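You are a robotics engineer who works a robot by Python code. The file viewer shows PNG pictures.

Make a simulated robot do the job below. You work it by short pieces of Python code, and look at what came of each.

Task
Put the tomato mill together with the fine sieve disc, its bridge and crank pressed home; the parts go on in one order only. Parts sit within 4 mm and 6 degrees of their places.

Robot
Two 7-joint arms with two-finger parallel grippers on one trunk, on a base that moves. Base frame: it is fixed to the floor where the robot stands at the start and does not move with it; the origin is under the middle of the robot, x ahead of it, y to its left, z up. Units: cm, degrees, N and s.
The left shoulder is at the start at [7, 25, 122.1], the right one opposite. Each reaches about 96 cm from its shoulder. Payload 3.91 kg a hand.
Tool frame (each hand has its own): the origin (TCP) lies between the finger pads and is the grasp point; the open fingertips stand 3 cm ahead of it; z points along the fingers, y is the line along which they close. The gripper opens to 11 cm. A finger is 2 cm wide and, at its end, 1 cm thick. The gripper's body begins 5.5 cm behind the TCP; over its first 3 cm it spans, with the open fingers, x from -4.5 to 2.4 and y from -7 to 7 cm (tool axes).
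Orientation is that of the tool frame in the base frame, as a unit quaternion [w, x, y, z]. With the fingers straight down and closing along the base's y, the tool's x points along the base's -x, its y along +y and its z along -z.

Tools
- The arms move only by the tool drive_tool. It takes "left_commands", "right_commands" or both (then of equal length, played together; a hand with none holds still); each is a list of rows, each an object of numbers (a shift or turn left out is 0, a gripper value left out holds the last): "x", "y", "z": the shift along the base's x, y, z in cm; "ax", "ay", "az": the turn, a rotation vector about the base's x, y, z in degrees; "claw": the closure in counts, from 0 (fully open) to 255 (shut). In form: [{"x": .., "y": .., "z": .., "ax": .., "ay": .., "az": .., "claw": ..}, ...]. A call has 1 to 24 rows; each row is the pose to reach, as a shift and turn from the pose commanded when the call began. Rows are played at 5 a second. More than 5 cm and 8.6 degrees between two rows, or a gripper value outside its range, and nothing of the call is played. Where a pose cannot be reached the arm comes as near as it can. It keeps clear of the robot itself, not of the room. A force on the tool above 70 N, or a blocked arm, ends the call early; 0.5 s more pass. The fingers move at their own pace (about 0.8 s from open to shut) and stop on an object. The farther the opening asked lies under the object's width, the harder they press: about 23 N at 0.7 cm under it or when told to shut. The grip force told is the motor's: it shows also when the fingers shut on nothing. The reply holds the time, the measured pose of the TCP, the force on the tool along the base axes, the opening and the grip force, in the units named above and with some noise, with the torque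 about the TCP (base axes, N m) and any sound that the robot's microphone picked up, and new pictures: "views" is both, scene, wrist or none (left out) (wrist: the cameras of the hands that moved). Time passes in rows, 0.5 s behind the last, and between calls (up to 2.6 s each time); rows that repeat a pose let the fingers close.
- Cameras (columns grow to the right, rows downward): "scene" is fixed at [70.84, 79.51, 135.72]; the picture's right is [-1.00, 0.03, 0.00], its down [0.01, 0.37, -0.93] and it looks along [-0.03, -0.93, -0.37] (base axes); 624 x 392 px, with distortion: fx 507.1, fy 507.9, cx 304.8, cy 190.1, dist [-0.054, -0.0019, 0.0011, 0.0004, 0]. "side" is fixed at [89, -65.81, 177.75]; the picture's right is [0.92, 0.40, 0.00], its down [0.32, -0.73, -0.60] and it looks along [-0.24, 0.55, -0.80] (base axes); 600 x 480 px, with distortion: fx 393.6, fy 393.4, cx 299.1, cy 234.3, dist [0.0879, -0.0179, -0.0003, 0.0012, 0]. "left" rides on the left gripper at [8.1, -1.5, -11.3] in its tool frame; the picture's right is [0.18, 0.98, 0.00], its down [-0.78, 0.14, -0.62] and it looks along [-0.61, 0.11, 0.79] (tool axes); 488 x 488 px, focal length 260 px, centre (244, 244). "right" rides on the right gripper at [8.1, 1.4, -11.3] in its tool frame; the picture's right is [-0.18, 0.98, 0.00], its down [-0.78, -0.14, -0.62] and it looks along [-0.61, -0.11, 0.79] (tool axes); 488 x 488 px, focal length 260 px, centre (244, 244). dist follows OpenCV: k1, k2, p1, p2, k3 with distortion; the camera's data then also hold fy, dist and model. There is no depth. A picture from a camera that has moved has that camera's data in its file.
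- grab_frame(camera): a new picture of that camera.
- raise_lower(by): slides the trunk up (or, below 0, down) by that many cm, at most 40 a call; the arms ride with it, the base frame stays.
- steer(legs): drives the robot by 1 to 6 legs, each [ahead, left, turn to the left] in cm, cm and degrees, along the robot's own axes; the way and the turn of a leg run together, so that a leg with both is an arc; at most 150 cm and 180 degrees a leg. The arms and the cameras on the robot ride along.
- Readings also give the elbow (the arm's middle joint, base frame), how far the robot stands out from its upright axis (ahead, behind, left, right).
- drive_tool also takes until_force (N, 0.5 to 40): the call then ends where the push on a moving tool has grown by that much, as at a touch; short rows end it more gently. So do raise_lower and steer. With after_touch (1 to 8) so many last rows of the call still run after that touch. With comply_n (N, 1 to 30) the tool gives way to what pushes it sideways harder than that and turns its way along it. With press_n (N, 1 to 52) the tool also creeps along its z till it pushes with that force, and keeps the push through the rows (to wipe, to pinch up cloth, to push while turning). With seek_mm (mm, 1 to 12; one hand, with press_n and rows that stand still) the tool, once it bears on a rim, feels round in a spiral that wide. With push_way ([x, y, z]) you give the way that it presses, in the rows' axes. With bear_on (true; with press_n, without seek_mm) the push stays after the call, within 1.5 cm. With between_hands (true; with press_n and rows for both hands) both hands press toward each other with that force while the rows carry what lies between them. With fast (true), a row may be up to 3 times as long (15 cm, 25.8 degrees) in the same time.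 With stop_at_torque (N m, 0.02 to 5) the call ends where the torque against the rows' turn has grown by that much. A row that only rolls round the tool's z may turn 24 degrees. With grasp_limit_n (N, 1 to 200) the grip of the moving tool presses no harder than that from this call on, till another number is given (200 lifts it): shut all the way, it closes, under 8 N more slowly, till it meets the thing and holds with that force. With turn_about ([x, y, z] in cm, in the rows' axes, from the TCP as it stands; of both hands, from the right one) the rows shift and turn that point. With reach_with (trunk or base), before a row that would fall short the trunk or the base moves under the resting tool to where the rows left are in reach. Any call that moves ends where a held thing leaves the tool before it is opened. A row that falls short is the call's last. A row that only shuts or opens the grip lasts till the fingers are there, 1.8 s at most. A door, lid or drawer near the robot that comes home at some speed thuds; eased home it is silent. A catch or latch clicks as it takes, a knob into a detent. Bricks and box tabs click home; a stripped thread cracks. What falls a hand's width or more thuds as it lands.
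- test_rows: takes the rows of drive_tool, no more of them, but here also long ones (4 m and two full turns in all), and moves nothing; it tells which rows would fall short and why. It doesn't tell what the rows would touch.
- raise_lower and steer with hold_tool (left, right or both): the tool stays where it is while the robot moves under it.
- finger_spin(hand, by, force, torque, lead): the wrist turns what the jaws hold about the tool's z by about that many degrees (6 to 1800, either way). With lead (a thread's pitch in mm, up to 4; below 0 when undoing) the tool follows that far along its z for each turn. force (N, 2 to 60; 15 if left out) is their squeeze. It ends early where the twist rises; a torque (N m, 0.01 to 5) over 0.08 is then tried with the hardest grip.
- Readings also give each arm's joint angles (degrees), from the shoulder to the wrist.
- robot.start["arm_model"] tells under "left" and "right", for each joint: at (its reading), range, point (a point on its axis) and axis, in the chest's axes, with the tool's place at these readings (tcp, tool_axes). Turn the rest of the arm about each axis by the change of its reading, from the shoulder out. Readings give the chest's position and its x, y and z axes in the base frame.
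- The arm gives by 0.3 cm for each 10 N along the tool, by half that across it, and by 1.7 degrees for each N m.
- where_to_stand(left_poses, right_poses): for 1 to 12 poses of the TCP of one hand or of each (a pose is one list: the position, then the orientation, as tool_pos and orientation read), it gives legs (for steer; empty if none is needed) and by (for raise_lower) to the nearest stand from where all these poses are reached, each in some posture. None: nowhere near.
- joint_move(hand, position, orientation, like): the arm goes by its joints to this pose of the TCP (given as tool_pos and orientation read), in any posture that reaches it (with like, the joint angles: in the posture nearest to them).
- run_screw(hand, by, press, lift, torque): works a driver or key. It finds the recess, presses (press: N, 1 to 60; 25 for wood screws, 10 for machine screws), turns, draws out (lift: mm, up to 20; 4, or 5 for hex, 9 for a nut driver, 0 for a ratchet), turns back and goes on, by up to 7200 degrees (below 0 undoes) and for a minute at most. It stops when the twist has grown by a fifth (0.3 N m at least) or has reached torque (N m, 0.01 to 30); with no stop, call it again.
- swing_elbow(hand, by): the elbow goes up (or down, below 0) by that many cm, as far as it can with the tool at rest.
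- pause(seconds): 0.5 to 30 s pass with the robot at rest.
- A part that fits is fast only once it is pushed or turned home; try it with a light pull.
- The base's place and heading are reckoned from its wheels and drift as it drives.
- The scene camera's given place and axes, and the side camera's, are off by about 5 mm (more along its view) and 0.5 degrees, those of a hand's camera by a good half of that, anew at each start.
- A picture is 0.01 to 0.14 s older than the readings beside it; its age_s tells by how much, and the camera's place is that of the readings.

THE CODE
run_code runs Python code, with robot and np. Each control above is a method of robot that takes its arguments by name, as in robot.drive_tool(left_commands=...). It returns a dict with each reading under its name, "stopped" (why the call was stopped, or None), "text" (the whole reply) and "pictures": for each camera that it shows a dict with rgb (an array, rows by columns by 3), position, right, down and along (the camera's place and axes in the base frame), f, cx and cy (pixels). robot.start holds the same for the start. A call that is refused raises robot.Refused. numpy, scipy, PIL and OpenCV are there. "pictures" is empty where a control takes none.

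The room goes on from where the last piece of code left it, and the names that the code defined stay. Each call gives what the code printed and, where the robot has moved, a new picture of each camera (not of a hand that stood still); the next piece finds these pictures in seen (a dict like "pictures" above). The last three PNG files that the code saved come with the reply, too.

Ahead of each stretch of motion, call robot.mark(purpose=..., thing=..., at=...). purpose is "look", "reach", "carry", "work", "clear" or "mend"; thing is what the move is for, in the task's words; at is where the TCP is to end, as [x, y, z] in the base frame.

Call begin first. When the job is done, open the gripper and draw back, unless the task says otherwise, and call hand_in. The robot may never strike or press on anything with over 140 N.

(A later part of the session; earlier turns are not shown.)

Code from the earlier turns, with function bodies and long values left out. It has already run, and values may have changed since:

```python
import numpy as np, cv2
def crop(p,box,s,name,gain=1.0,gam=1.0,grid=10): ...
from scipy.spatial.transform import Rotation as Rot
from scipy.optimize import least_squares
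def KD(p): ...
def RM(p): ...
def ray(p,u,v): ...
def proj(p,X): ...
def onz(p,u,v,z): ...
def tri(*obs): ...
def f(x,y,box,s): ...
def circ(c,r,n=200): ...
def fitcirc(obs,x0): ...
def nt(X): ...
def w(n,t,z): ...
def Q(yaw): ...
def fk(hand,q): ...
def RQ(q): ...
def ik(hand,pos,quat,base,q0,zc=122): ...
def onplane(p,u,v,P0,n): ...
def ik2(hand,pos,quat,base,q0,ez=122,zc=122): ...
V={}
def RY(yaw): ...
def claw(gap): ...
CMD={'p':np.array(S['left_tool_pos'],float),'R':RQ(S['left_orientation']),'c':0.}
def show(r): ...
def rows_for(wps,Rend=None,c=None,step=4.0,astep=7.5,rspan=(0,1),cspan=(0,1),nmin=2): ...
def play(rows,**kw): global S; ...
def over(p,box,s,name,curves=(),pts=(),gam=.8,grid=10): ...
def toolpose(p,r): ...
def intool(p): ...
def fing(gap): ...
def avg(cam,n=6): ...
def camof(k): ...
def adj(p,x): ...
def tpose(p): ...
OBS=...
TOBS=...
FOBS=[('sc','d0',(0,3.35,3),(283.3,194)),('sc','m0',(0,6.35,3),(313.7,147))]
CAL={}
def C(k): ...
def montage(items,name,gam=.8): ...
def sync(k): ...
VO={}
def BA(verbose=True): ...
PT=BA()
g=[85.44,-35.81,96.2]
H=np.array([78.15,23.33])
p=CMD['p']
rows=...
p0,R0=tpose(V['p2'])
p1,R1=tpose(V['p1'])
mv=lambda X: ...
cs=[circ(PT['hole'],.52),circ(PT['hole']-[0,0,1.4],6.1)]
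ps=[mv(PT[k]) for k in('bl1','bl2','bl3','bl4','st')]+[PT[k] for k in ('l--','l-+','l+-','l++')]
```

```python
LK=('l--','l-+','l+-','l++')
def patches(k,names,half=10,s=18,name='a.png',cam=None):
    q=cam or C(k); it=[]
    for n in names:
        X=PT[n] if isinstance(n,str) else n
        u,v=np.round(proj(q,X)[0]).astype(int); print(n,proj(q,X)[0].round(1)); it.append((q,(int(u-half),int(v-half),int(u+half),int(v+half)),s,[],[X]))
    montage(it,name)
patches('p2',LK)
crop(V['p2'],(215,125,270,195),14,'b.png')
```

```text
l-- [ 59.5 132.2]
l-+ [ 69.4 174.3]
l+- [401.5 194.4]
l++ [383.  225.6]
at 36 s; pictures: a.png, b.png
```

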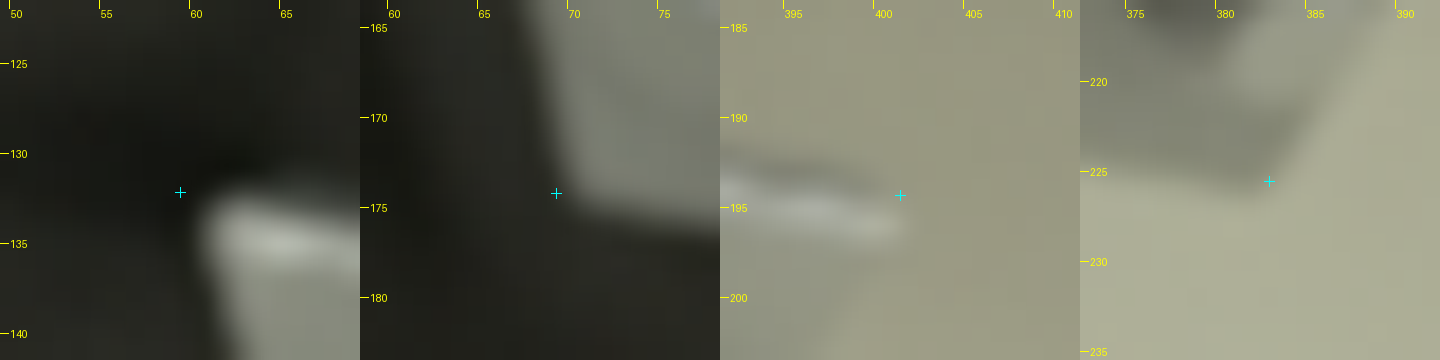

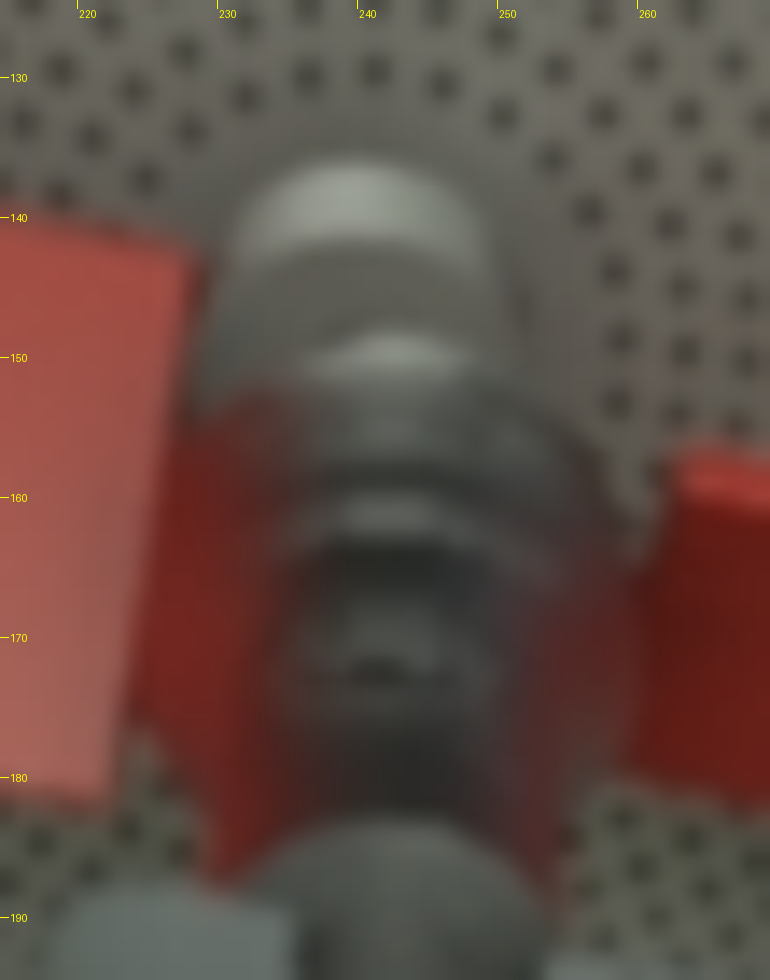

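```python
def locate(k,obs,sp=.2,sr=.15):
    q0=C(k); p0,R0=tpose(V[k])
    def cam(x):
        r=Rot.from_rotvec(x[3:],degrees=True).as_matrix(); q=dict(q0)
        q['position']=p0+x[:3]+r@(q0['position']-p0); q['right'],q['down'],q['along']=RM(q0)@r.T; return q
    def res(x): 
        q=cam(x); return np.r_[np.concatenate([(proj(q,PT[n] if isinstance(n,str) else n)[0]-uv)/.5 for n,uv in obs]),x[:3]/sp,x[3:]/sr]
    s=least_squares(res,np.zeros(6)); print('view offset',s.x.round(2),'res',(s.fun[:-6]*.5).round(1))
    return cam(s.x),p0+s.x[:3],Rot.from_rotvec(s.x[3:],degrees=True).as_matrix()@R0
q,pt,Rt=locate('p2',[('l--',(60.4,133.5)),('l-+',(70.3,175.4)),('l+-',(402,195.7)),('l++',(382.7,226.6)),('hole',(240.2,153.5))])
# paddle pose from the blade corners
ctr=np.array([85.42,-35.88,86.0])
def fitbody(obs,ctr,x0,sp=1,sr=3):
    def T_(x,X): return x[:3]+Rot.from_rotvec(x[3:],degrees=True).apply(np.array(X)-ctr)
    def res(x): return np.r_[np.concatenate([(proj(c,T_(x,PT[n] if isinstance(n,str) else n))[0]-uv)/.5 for c,n,uv in obs]),(x-x0)[:3]/sp,(x-x0)[3:]/sr]
    s=least_squares(res,x0); print('body',s.x.round(2),'res',(s.fun[:-6]*.5).round(1)); return s.x,lambda X:T_(s.x,X)
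x,Tp=fitbody([(q,'bl1',(178,132.5)),(q,'bl2',(172,173.3)),(q,'bl3',(313.7,166.5)),(q,'bl4',(299.3,187.2)),(q,'st',(241,238)),(C('sc6'),'bl2',(218.3,275)),(C('sc6'),'bl3',(254.3,317))],ctr,np.r_[78.1,23.4,97.1,0,0,0])
print('pin',Tp(ctr),'top',Tp(PT['st']),'hole',PT['hole'],'tcp',pt, 'by hand',pt+Rt@(R1.T@(ctr-p1)+[0,-.06,0]))
```

```text
view offset [-0.06 -0.06 -0.01  0.02 -0.11  0.02] res [-0.  -0.2 -0.1 -0.2 -0.4 -0.3  0.4 -0.2  0.1  1. ]
body [ 7.785e+01  2.335e+01  9.721e+01 -6.000e-02  3.400e-01 -1.000e-01] res [-0.7 -0.1 -0.4  0.1  0.5  0.2  0.4 -0.   0.  -0.1  0.1  0.5 -0.3  0.3]
pin [77.84671121 23.35337153 97.20572675] top [ 77.92151479  23.37158379 107.73926018] hole [78.1107801  23.24991698 94.87048575] tcp [ 78.02301172  23.44362279 107.20156974] by hand [77.91043679 23.39199592 96.90348434]
at 36 s; pictures: none, as the robot has not moved
```

```python
robot.mark(purpose="carry",thing="paddle with its shaft",at=[78.29,23.38,104])
p=CMD['p'].copy()
rows=rows_for([p+[.21,-.12,-1.0],p+[.21,-.12,-4.2]],None,None,step=0.6)
play(rows,until_force=3.5)
V['p3']=avg('left',6); sync('p3'); V['sc7']=avg('scene',6)
p0,R0=tpose(V['p3'])
ps=[mv(PT[k]) for k in('bl1','bl2','bl3','bl4','st')]+[PT[k] for k in LK]
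over(C('p3'),(0,20,488,280),2.5,'a.png',cs,ps,grid=20)
over(C('sc7'),(190,235,280,345),8,'b.png',[],ps)
```

```text
t 38.0 pos [78.36, 23.24, 104.17] yaw,p,r [16.1   0.47 -0.05] F [0.3, -0.1, -2.3] M [0.03, 0.02, 0.0] gap 0.94 gf 22.9 
  q [85.9, 75.1, -82.9, 91.9, -90.8, 93.5, -147.0] el [41.72, 31.81, 121.32] chest [23.22, -31.03, 121.74] stop stopped in row 8 (left hand): the force on the tool changed by as much as was asked; the commanded pose now lies on the row's line, as far along as the tool got
  > left joints allow a turn about the tool's z of: [20.0, -320.0]
  > stopped in row 8 (left hand): the force on the tool changed by as much as was asked; the commanded pose now lies on the row's line, as far along as the tool got
  cmd [ 78.36  23.24 104.17]
sync [ 78.39  23.23 103.93] [16.21  0.55  0.04]
at 38 s; pictures: scene, left, side, a.png, b.png
```

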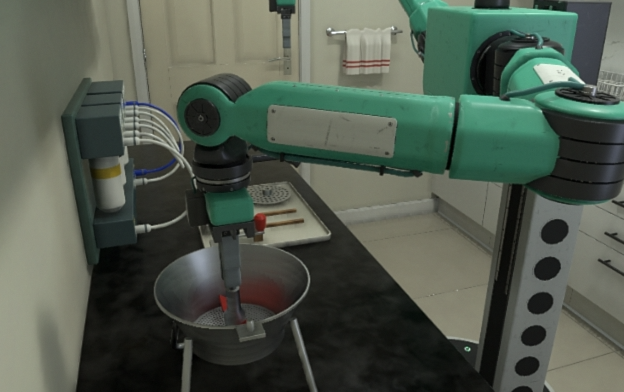

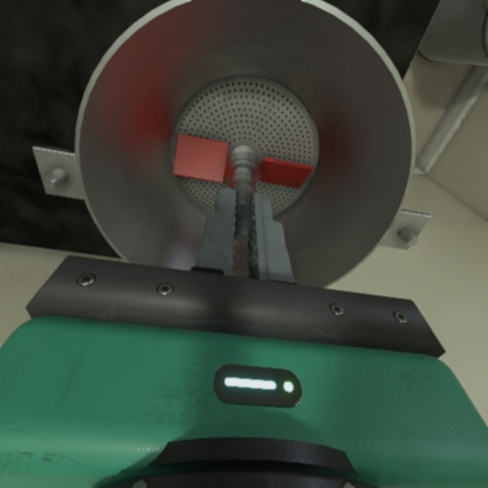

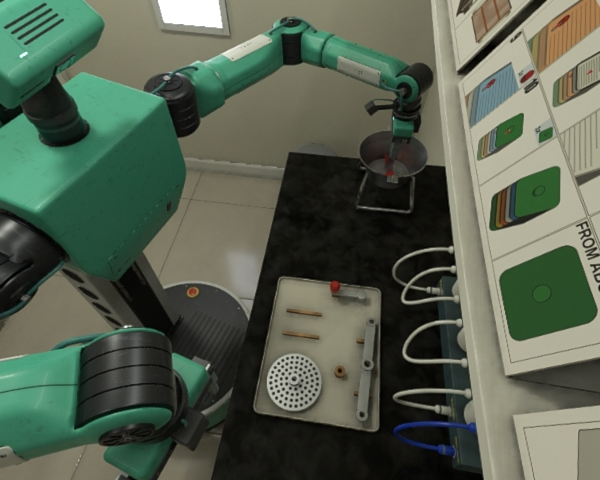

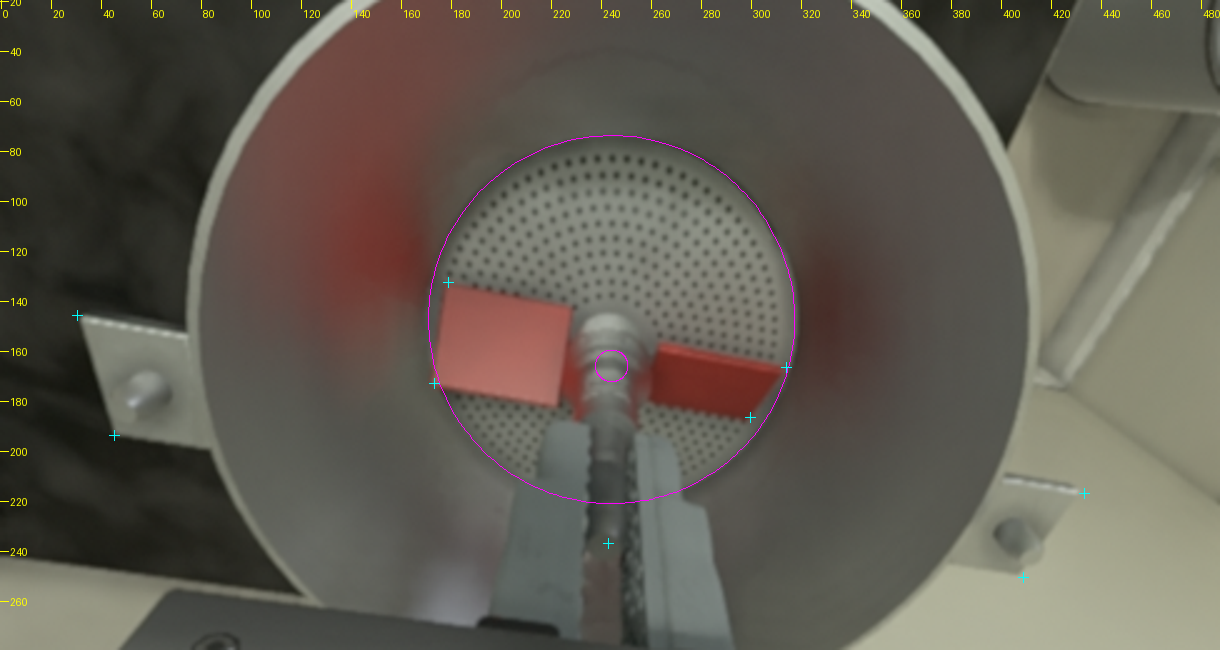

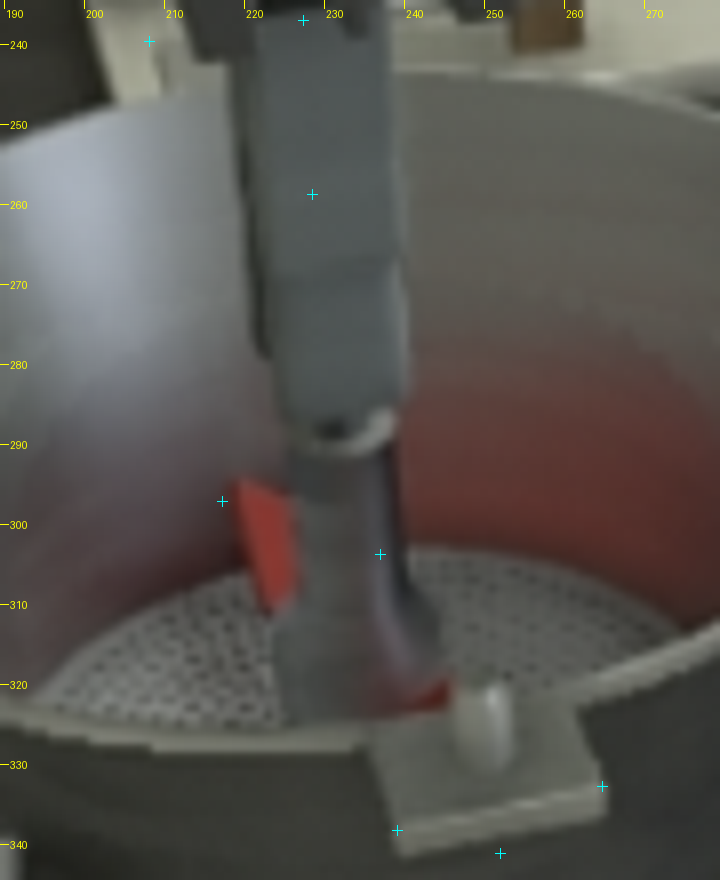

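```python
p=CMD['p'].copy(); e=p+[-0.8,-1.2,5.0]
robot.mark(purpose="clear",thing="paddle with its shaft",at=e.tolist())
rows=[dict(x=-0.05,y=0,z=-0.05,claw=claw(3.6))]
CMD['c']=claw(3.6)
rows+=rows_for([p+[-.1,0,3.5],e],RY(16),claw(4.0),step=2.5)
play(rows)
V['p4']=avg('left',6); sync('p4'); V['sc8']=avg('scene',6); V['sd8']=avg('side',6)
st=np.array([78.13,23.28,104.4])
over(C('p4'),(160,90,360,250),5.5,'a.png',cs+[circ(st,.4)],[st],grid=10)
over(C('sc8'),(190,235,280,345),8,'b.png',[circ(st,.4)],[st-[0,0,i] for i in range(0,11)])
patches('p4',LK,name='c.png')
```

```text
t 39.7 pos [77.51, 22.06, 109.17] yaw,p,r [16.1  -0.54 -0.31] F [-0.1, 0.0, -0.3] M [0.0, 0.01, 0.02] gap 3.86 gf 0.0 
  q [89.3, 75.7, -79.7, 94.6, -89.5, 98.9, -144.7] el [42.03, 31.97, 122.2] chest [23.18, -31.04, 121.74] stop None
  > left joints allow a turn about the tool's z of: [20.0, -310.0]
  cmd [ 77.59  22.03 108.93]
sync [ 77.52  22.08 109.08] [16.13 -0.44 -0.26]
l-- [ 96.2 140. ]
l-+ [102.1 176.7]
l+- [399.6 195.9]
l++ [382.7 224. ]
at 40 s; pictures: scene, left, side, a.png, b.png, c.png
```

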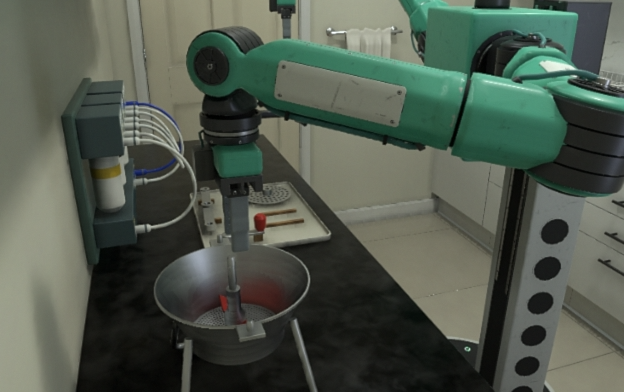

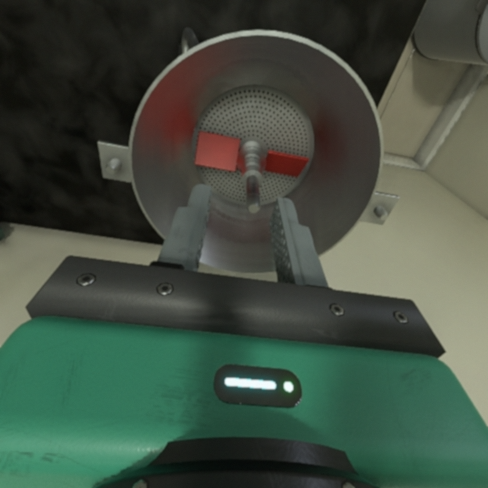

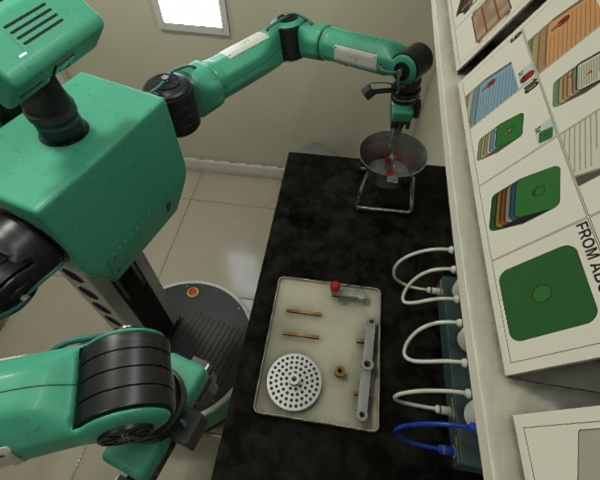

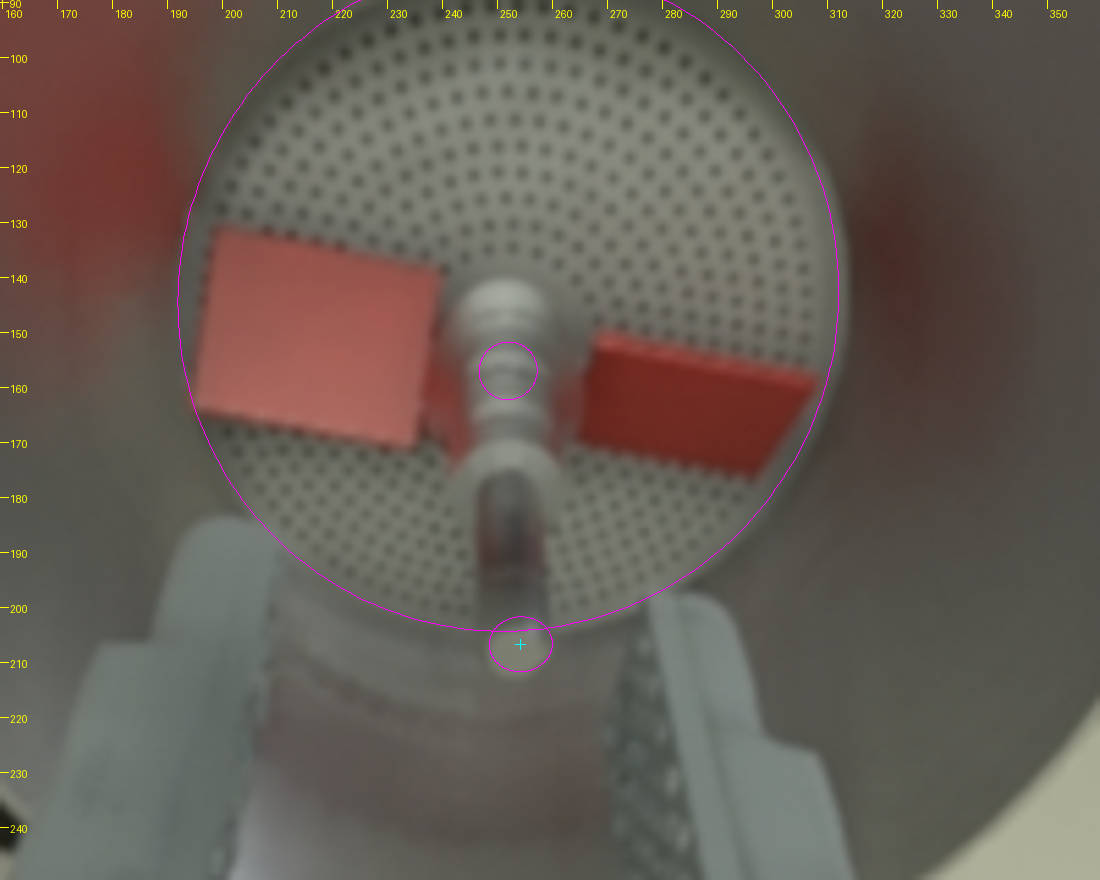

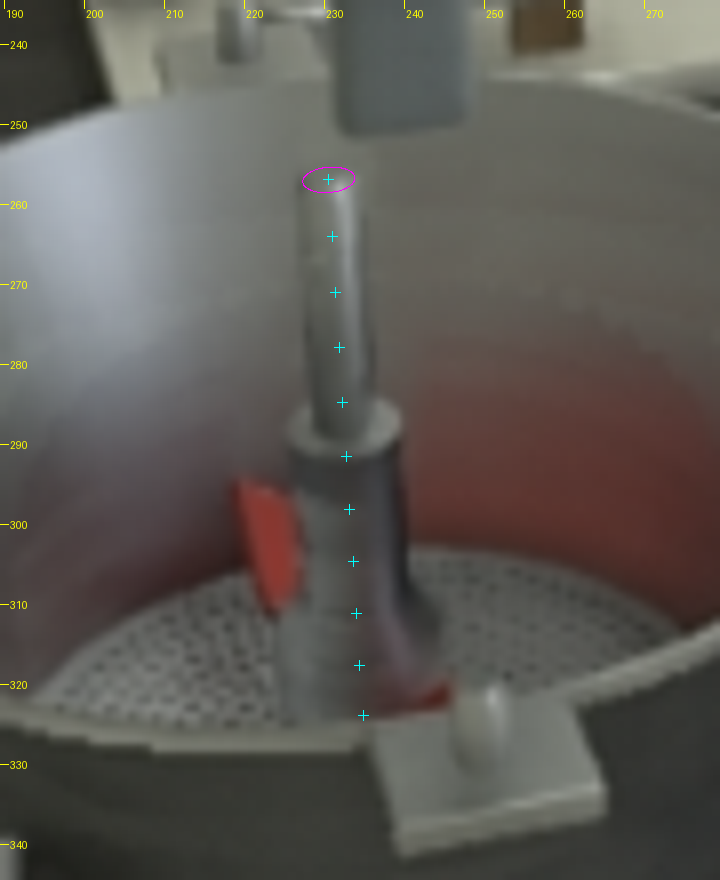

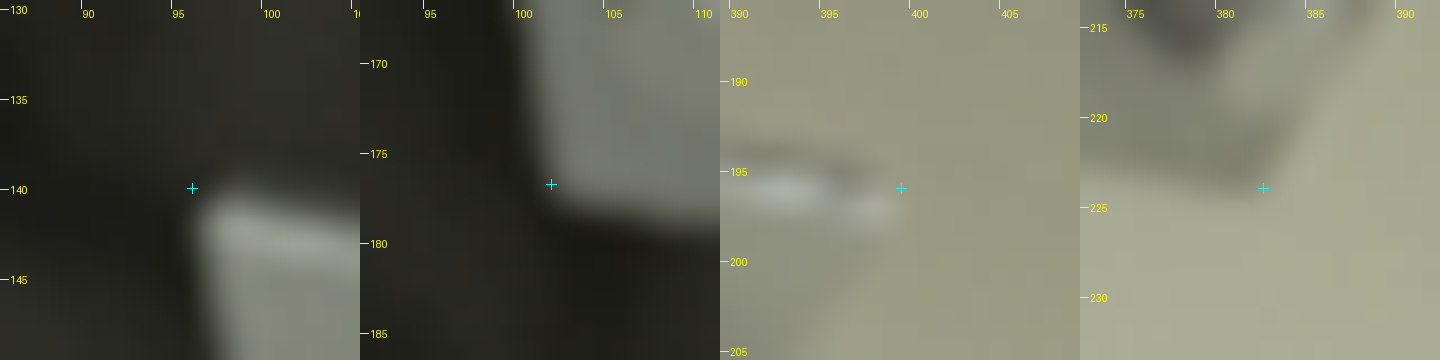

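```python
q,pt,Rt=locate('p4',[('l--',(96,141.3)),('l-+',(102,178)),('l+-',(399.7,197)),('l++',(382.7,224.7))])
ST,e=tri((q,253.5,207.8),(C('sc8'),230,256.7)); print('shaft top',ST,e)
for nm,a,b in [('t4',(137,119),(458,322)),('t5',(137,112),(463,362)),('t1 apex',(195.3,188),(393,271)),('t6 apex',(182,147),(393.5,397)),('loop1',(183,166.5),(402,298))]:
    X,e=tri((C('sc'),*a),(C('sd'),*b)); print(nm,X,nt(X),e)
print('loop2',nt(onz(C('sd'),403,352,101.2)))
B0=PT['b0']; print(nt(B0),nt(PT['b-']),nt(PT['b+']))
bd=PT['b+']-PT['b-']; bd[2]=0; BL=np.linalg.norm(bd); bd/=BL; bn=np.array([bd[1],-bd[0],0]); byaw=np.degrees(np.arctan2(bd[1],bd[0])); print(byaw,BL)
def bpt(a,b,z): return np.array([*B0[:2],z])+a*bd+b*bn
bc=[circ(B0,1.3),circ(B0,.68),circ(bpt(0,0,86.3),1.3)]+[circ(bpt(s*BL/2,0,z),r) for s in(-1,1) for z,r in((87.68,1.1),(87.68,.52),(86.0,1.1))]+[[bpt(-9.7,s,z),bpt(9.7,s,z)] for s,z in((-1,87.85),(1,87.85),(-1,86.8))]
q=C('p0'); q['position']=q['position']+VO['p0']
over(q,(130,160,370,250),6,'a.png',bc,gam=1.1)
crop(V['p1'],(110,175,380,275),5.5,'b.png',gam=1.3,gain=1.4)
montage([(C('R1'),(365,140,488,205),8,bc),(C('sc'),(190,180,230,240),9,bc)],'c.png')
```

```text
view offset [-0.06 -0.03 -0.06  0.02  0.01 -0.03] res [ 0.  -0.   0.  -0.1 -0.1 -0.1  0.   0.2]
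shaft top [ 78.18  23.24 104.4 ] [[-0.2, 0.4], [0.2, 0.1]]
t4 [102.82 -26.45 109.84] [ 91.7 -53.4 109.8] [[0.0, 0.0], [0.0, 0.0]]
t5 [104.82 -33.43 109.76] [ 91.8 -60.7 109.8] [[-0.2, -0.0], [-0.3, -0.0]]
t1 apex [ 89.24 -13.64  99.13] [ 82.2 -37.4  99.1] [[-0.4, -0.0], [-0.3, -0.0]]
t6 apex [ 96.86 -40.43  99.36] [ 82.2 -65.3  99.4] [[0.4, 0.0], [0.6, 0.1]]
loop1 [ 92.82 -20.76 101.13] [ 83.7 -45.2 101.1] [[-0.3, -0.0], [-0.3, -0.0]]
loop2 [ 83.7 -57.1 101.2]
[ 78.4 -55.7  88. ] [ 77.6 -66.4  87.7] [ 79.1 -45.2  87.7]
101.78346285117682 21.223405111882123
at 40 s; pictures: a.png, b.png, c.png
```

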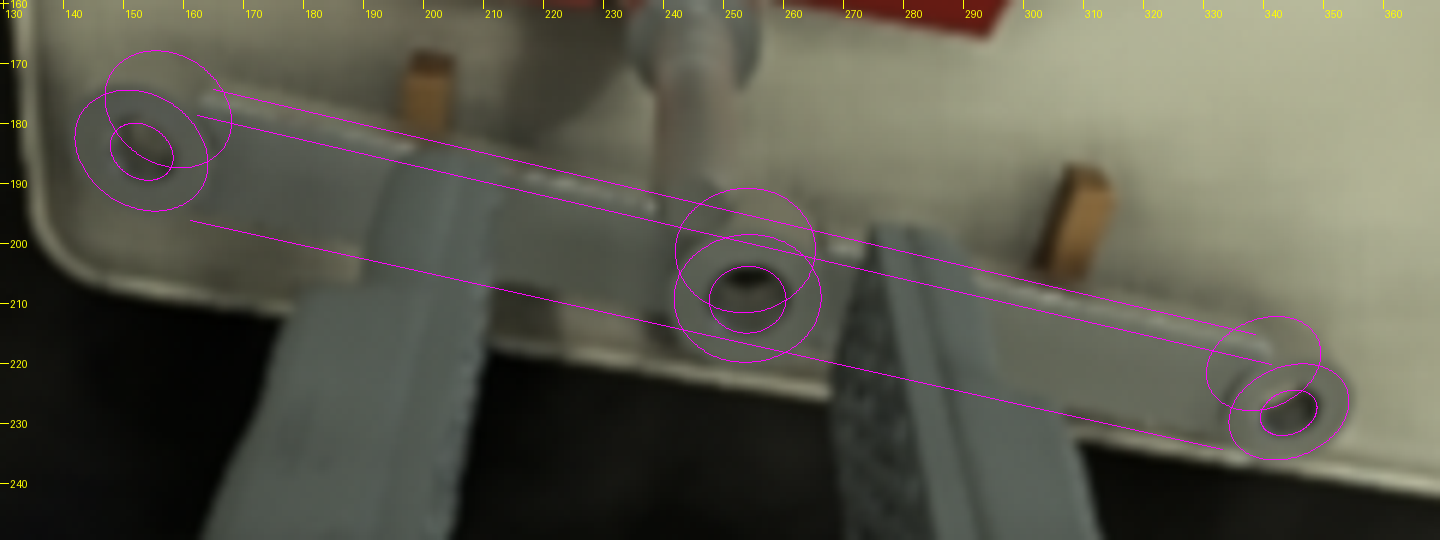

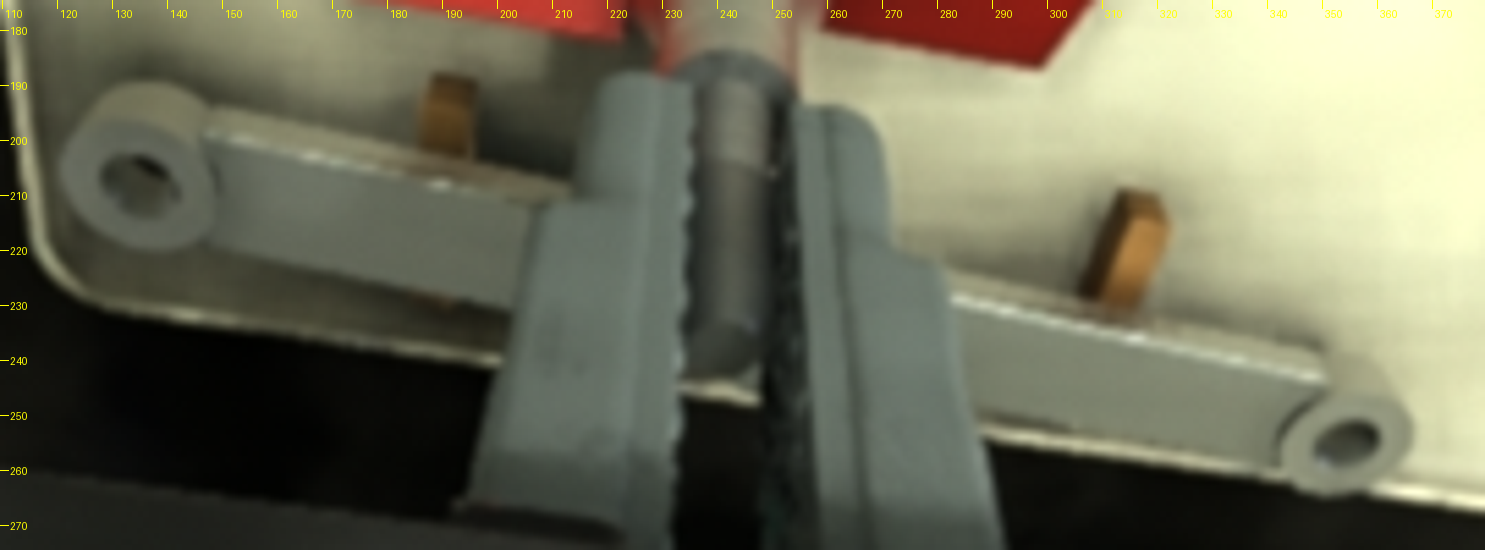

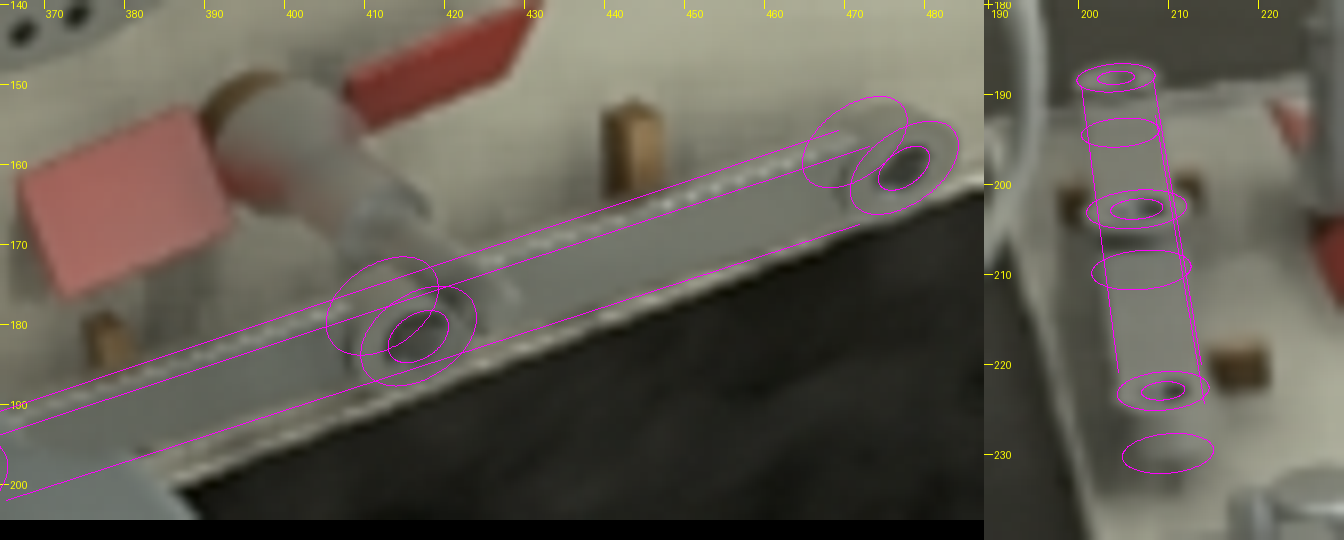

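```python
def lean(a): return Rot.from_rotvec(-a*bd,degrees=True)*RY(byaw)
Rl=lean(9); tip=np.array([B0[0],B0[1]+.05,89.4]); pre=tip-Rl.apply([0,0,3]); print(pre,nt(pre))
robot.mark(purpose="reach",thing="bridge",at=[90.57,-32.25,89.6])
rows=rows_for([w(76,-12,109),w(72,-30,104.5),w(73,-49,97),pre],Rl,claw(3.9),step=4.6,rspan=(0,.95))
print(len(rows),robot.test_rows(left_commands=rows)['text'])
assert len(rows)<=24
play(rows)
V['b0']=avg('left',6); sync('b0'); V['sc9']=avg('scene',6); V['sd9']=avg('side',6); V['R9']=avg('right',4)
over(C('b0'),(90,0,400,280),3.6,'a.png',bc[:-3],grid=20)
crop(V['sc9'],(150,90,270,240),7,'b.png',gam=.8)
crop(V['sd9'],(320,300,450,450),7,'c.png',gam=.8)
```

```text
[ 90.11216512 -32.32892043  92.36306502] [ 77.9 -55.6  92.4]
18 every row is in reach
t 44.4 pos [90.07, -32.4, 92.45] yaw,p,r [101.46   0.17  -9.03] F [-0.8, -0.5, -0.7] M [-0.02, -0.02, 0.03] gap 3.86 gf 0.1 
  q [78.8, 10.9, -88.9, 74.5, -109.2, 83.6, -13.7] el [68.76, -0.72, 114.28] chest [23.14, -31.25, 121.87] stop None
  > left joints allow a turn about the tool's z of: [160.0, -210.0]
  cmd [ 90.11 -32.33  92.36]
sync [ 90.06 -32.6   92.26] [101.47   0.25  -8.99]
at 44 s; pictures: scene, left, side, a.png, b.png, c.png
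```

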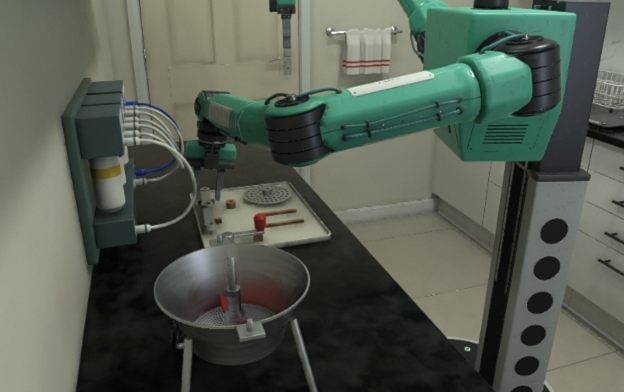

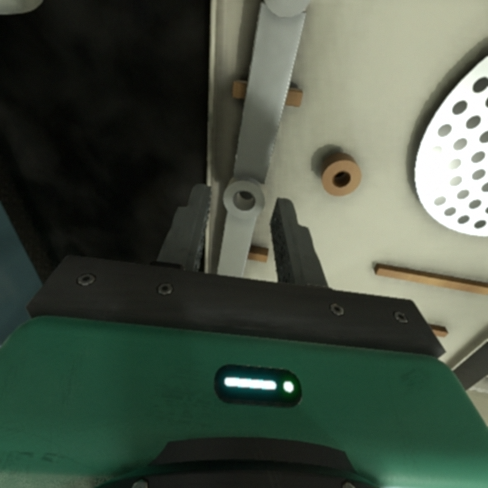

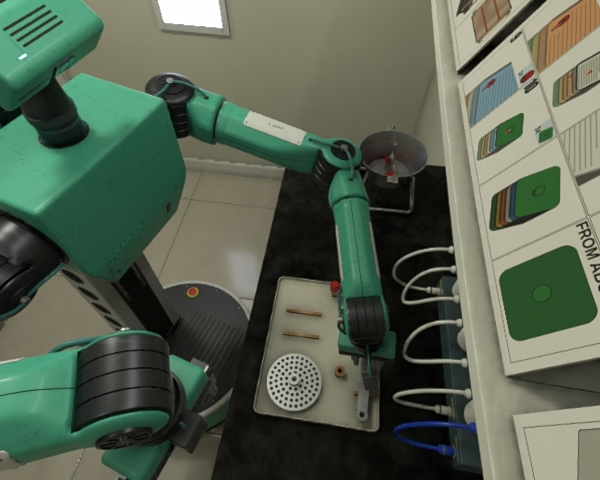

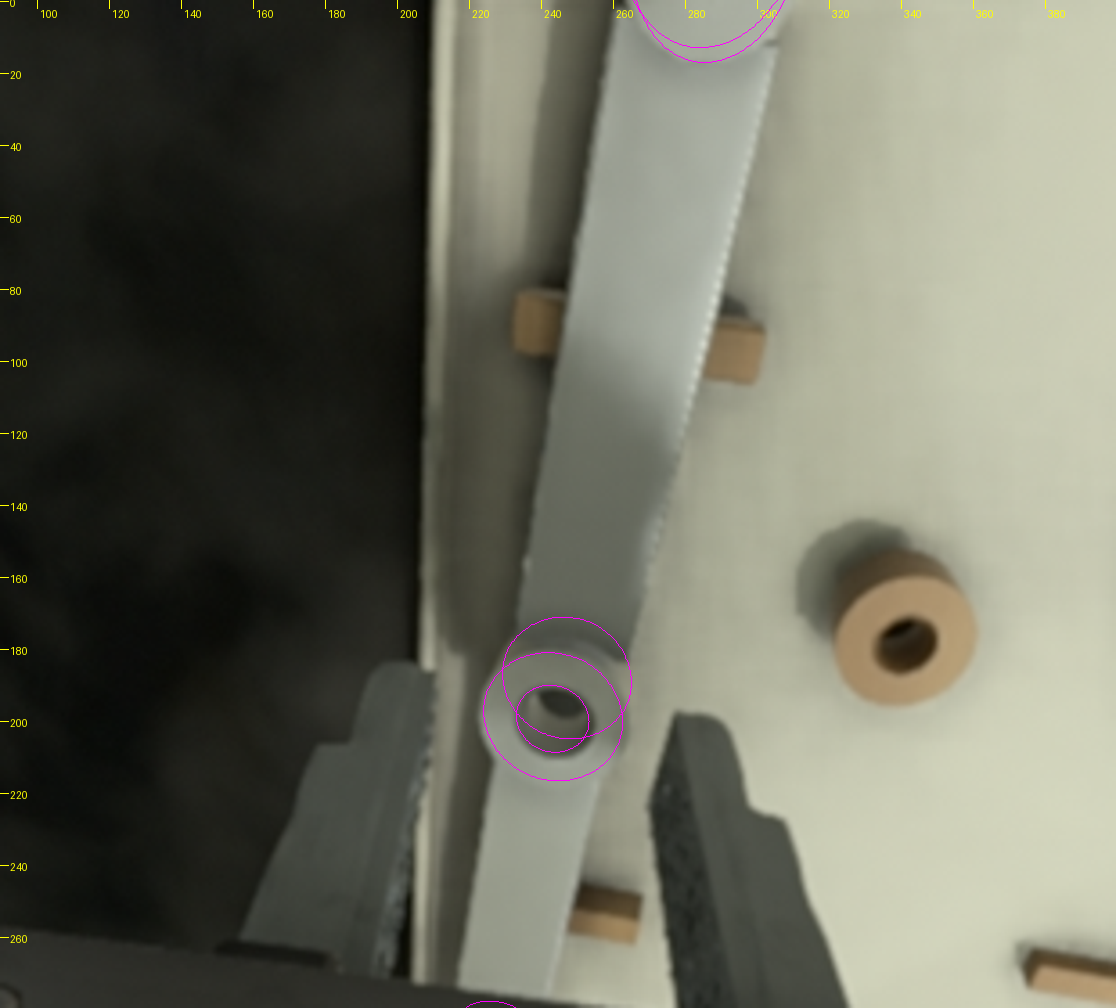

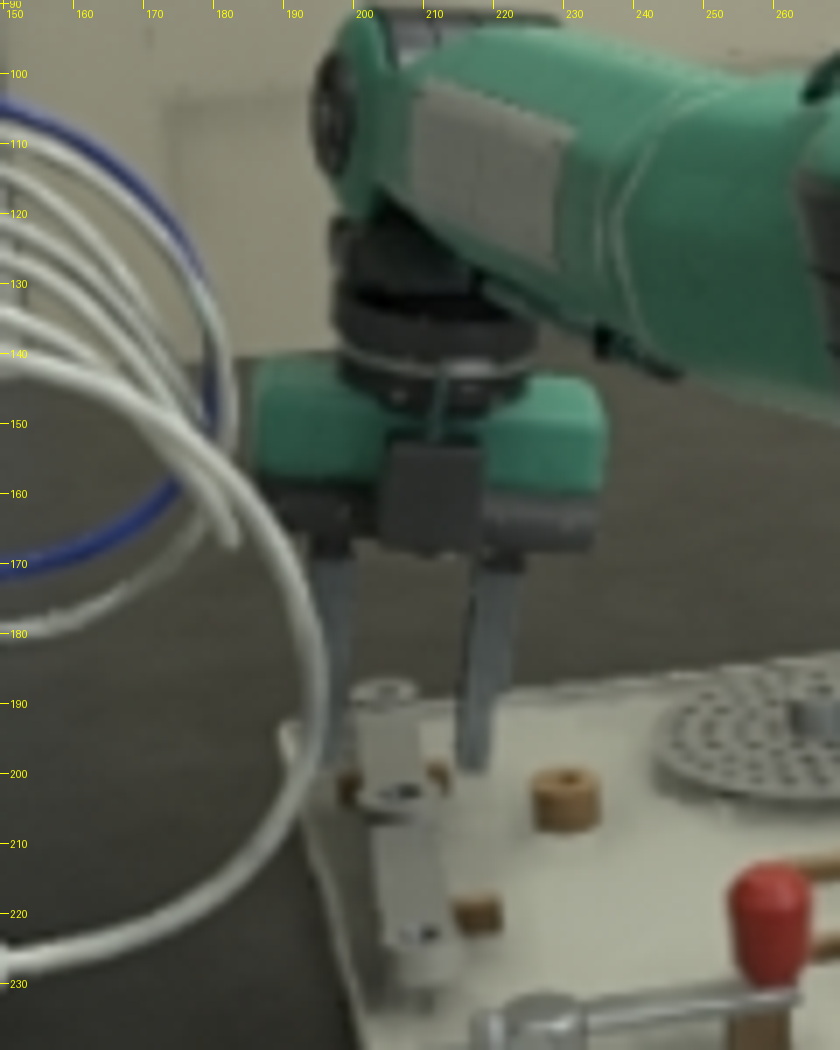

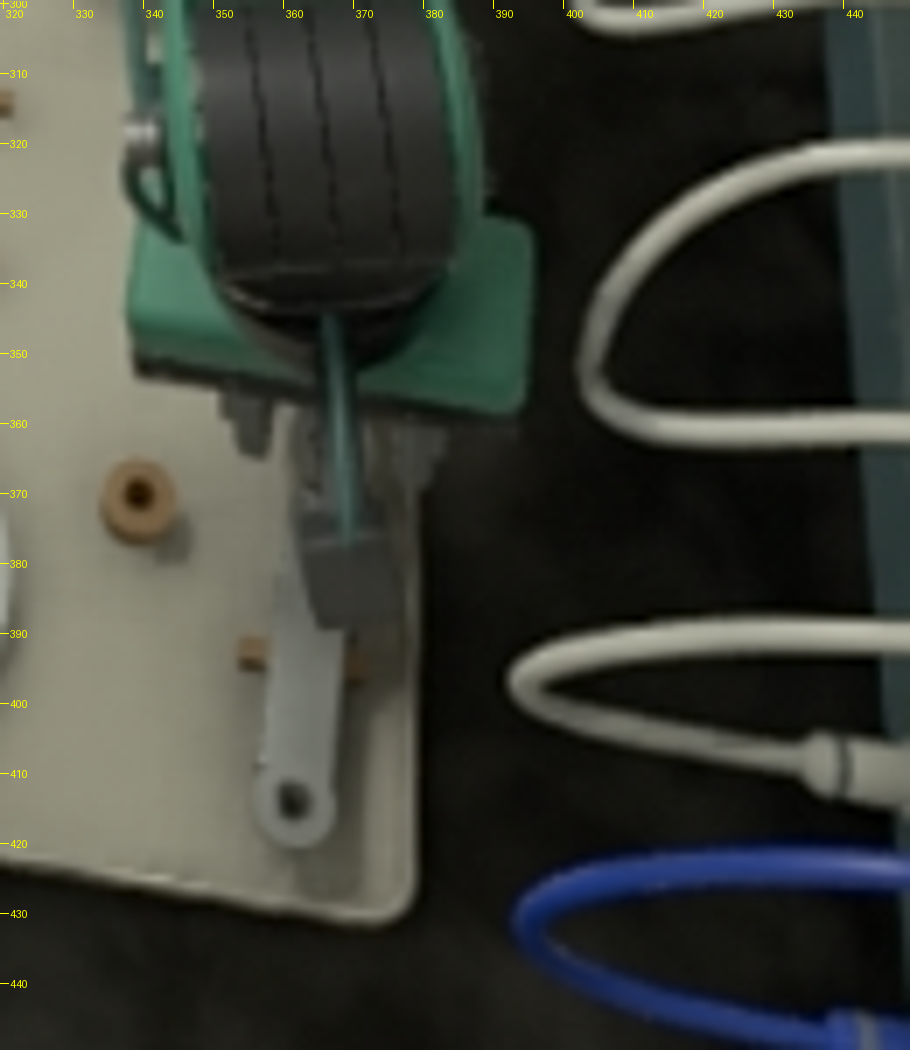

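```python
print('green top',onplane(C('sc'),314,24,[0,17.12+5.3,0],[0,1,0])-[67.8,17.12,121.5])
bb=onz(C('b0'),243.6,200,88.04); print(bb)
e1=[onz(C('b0'),*f(x,y,(90,0),3.6),87.4) for x,y in [(612,40),(522,600),(460,980)]]; e2=[onz(C('b0'),*f(x,y,(90,0),3.6),87.4) for x,y in [(776,60),(640,600),(550,985)]]
print([np.degrees(np.arctan2(*(e[2]-e[0])[1::-1])) for e in (e1,e2)],[((np.array(e)-B0)@bn).round(2) for e in (e1,e2)])
def row_to(p,R_,c=None):
    d=np.array(p)-CMD['p']; a=(R_*CMD['R'].inv()).as_rotvec(degrees=True)
    r=dict(zip(('x','y','z','ax','ay','az'),map(float,[*d,*a])))
    if c is not None: r['claw']=float(c)
    return r
robot.mark(purpose="reach",thing="bridge",at=[float(bb[0]),float(bb[1]),89.45])
rows=[]
for z,a in [(88.5,8.5),(87.5,7),(86.8,4.5),(86.5,1.8),(86.45,0)]:
    rows.append(row_to(np.array([bb[0],bb[1],z])-lean(a).apply([0,0,3]),lean(a),claw(3.9)))
rows.append({**rows[-1],'claw':255})
play(rows)
V['b1']=avg('left',6); sync('b1'); V['sc10']=avg('scene',4); V['sd10']=avg('side',4)
over(C('b1'),(90,0,400,280),3.6,'a.png',bc[:-3],grid=20)
crop(V['sc10'],(150,90,270,240),7,'b.png',gam=.8)
over(C('sd10'),(320,300,450,450),7,'c.png',[],[PT['b-']],gam=.8)
```

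```text
green top [ 0.16492016  5.3        10.29151396]
[ 90.51636388 -32.25574752  88.04      ]
[np.float64(101.68226333528936), np.float64(101.67262704438743)] [array([0.99, 0.99, 1.02]), array([-1.14, -1.06, -1.11])]
t 46.2 pos [90.53, -32.15, 89.48] yaw,p,r [101.93  -0.12   0.39] F [-0.9, -0.5, -0.6] M [-0.04, -0.01, -0.04] gap 2.74 gf 23.3 
  q [76.2, 8.8, -87.2, 65.5, -102.5, 85.1, -21.0] el [68.43, -2.23, 112.54] chest [23.15, -31.28, 121.87] stop None
  > left joints allow a turn about the tool's z of: [150.0, -200.0]
  cmd [ 90.52 -32.26  89.45]
sync [ 90.46 -32.02  89.55] [101.96  -0.18   0.43]
at 46 s; pictures: scene, left, side, a.png, b.png, c.png
```

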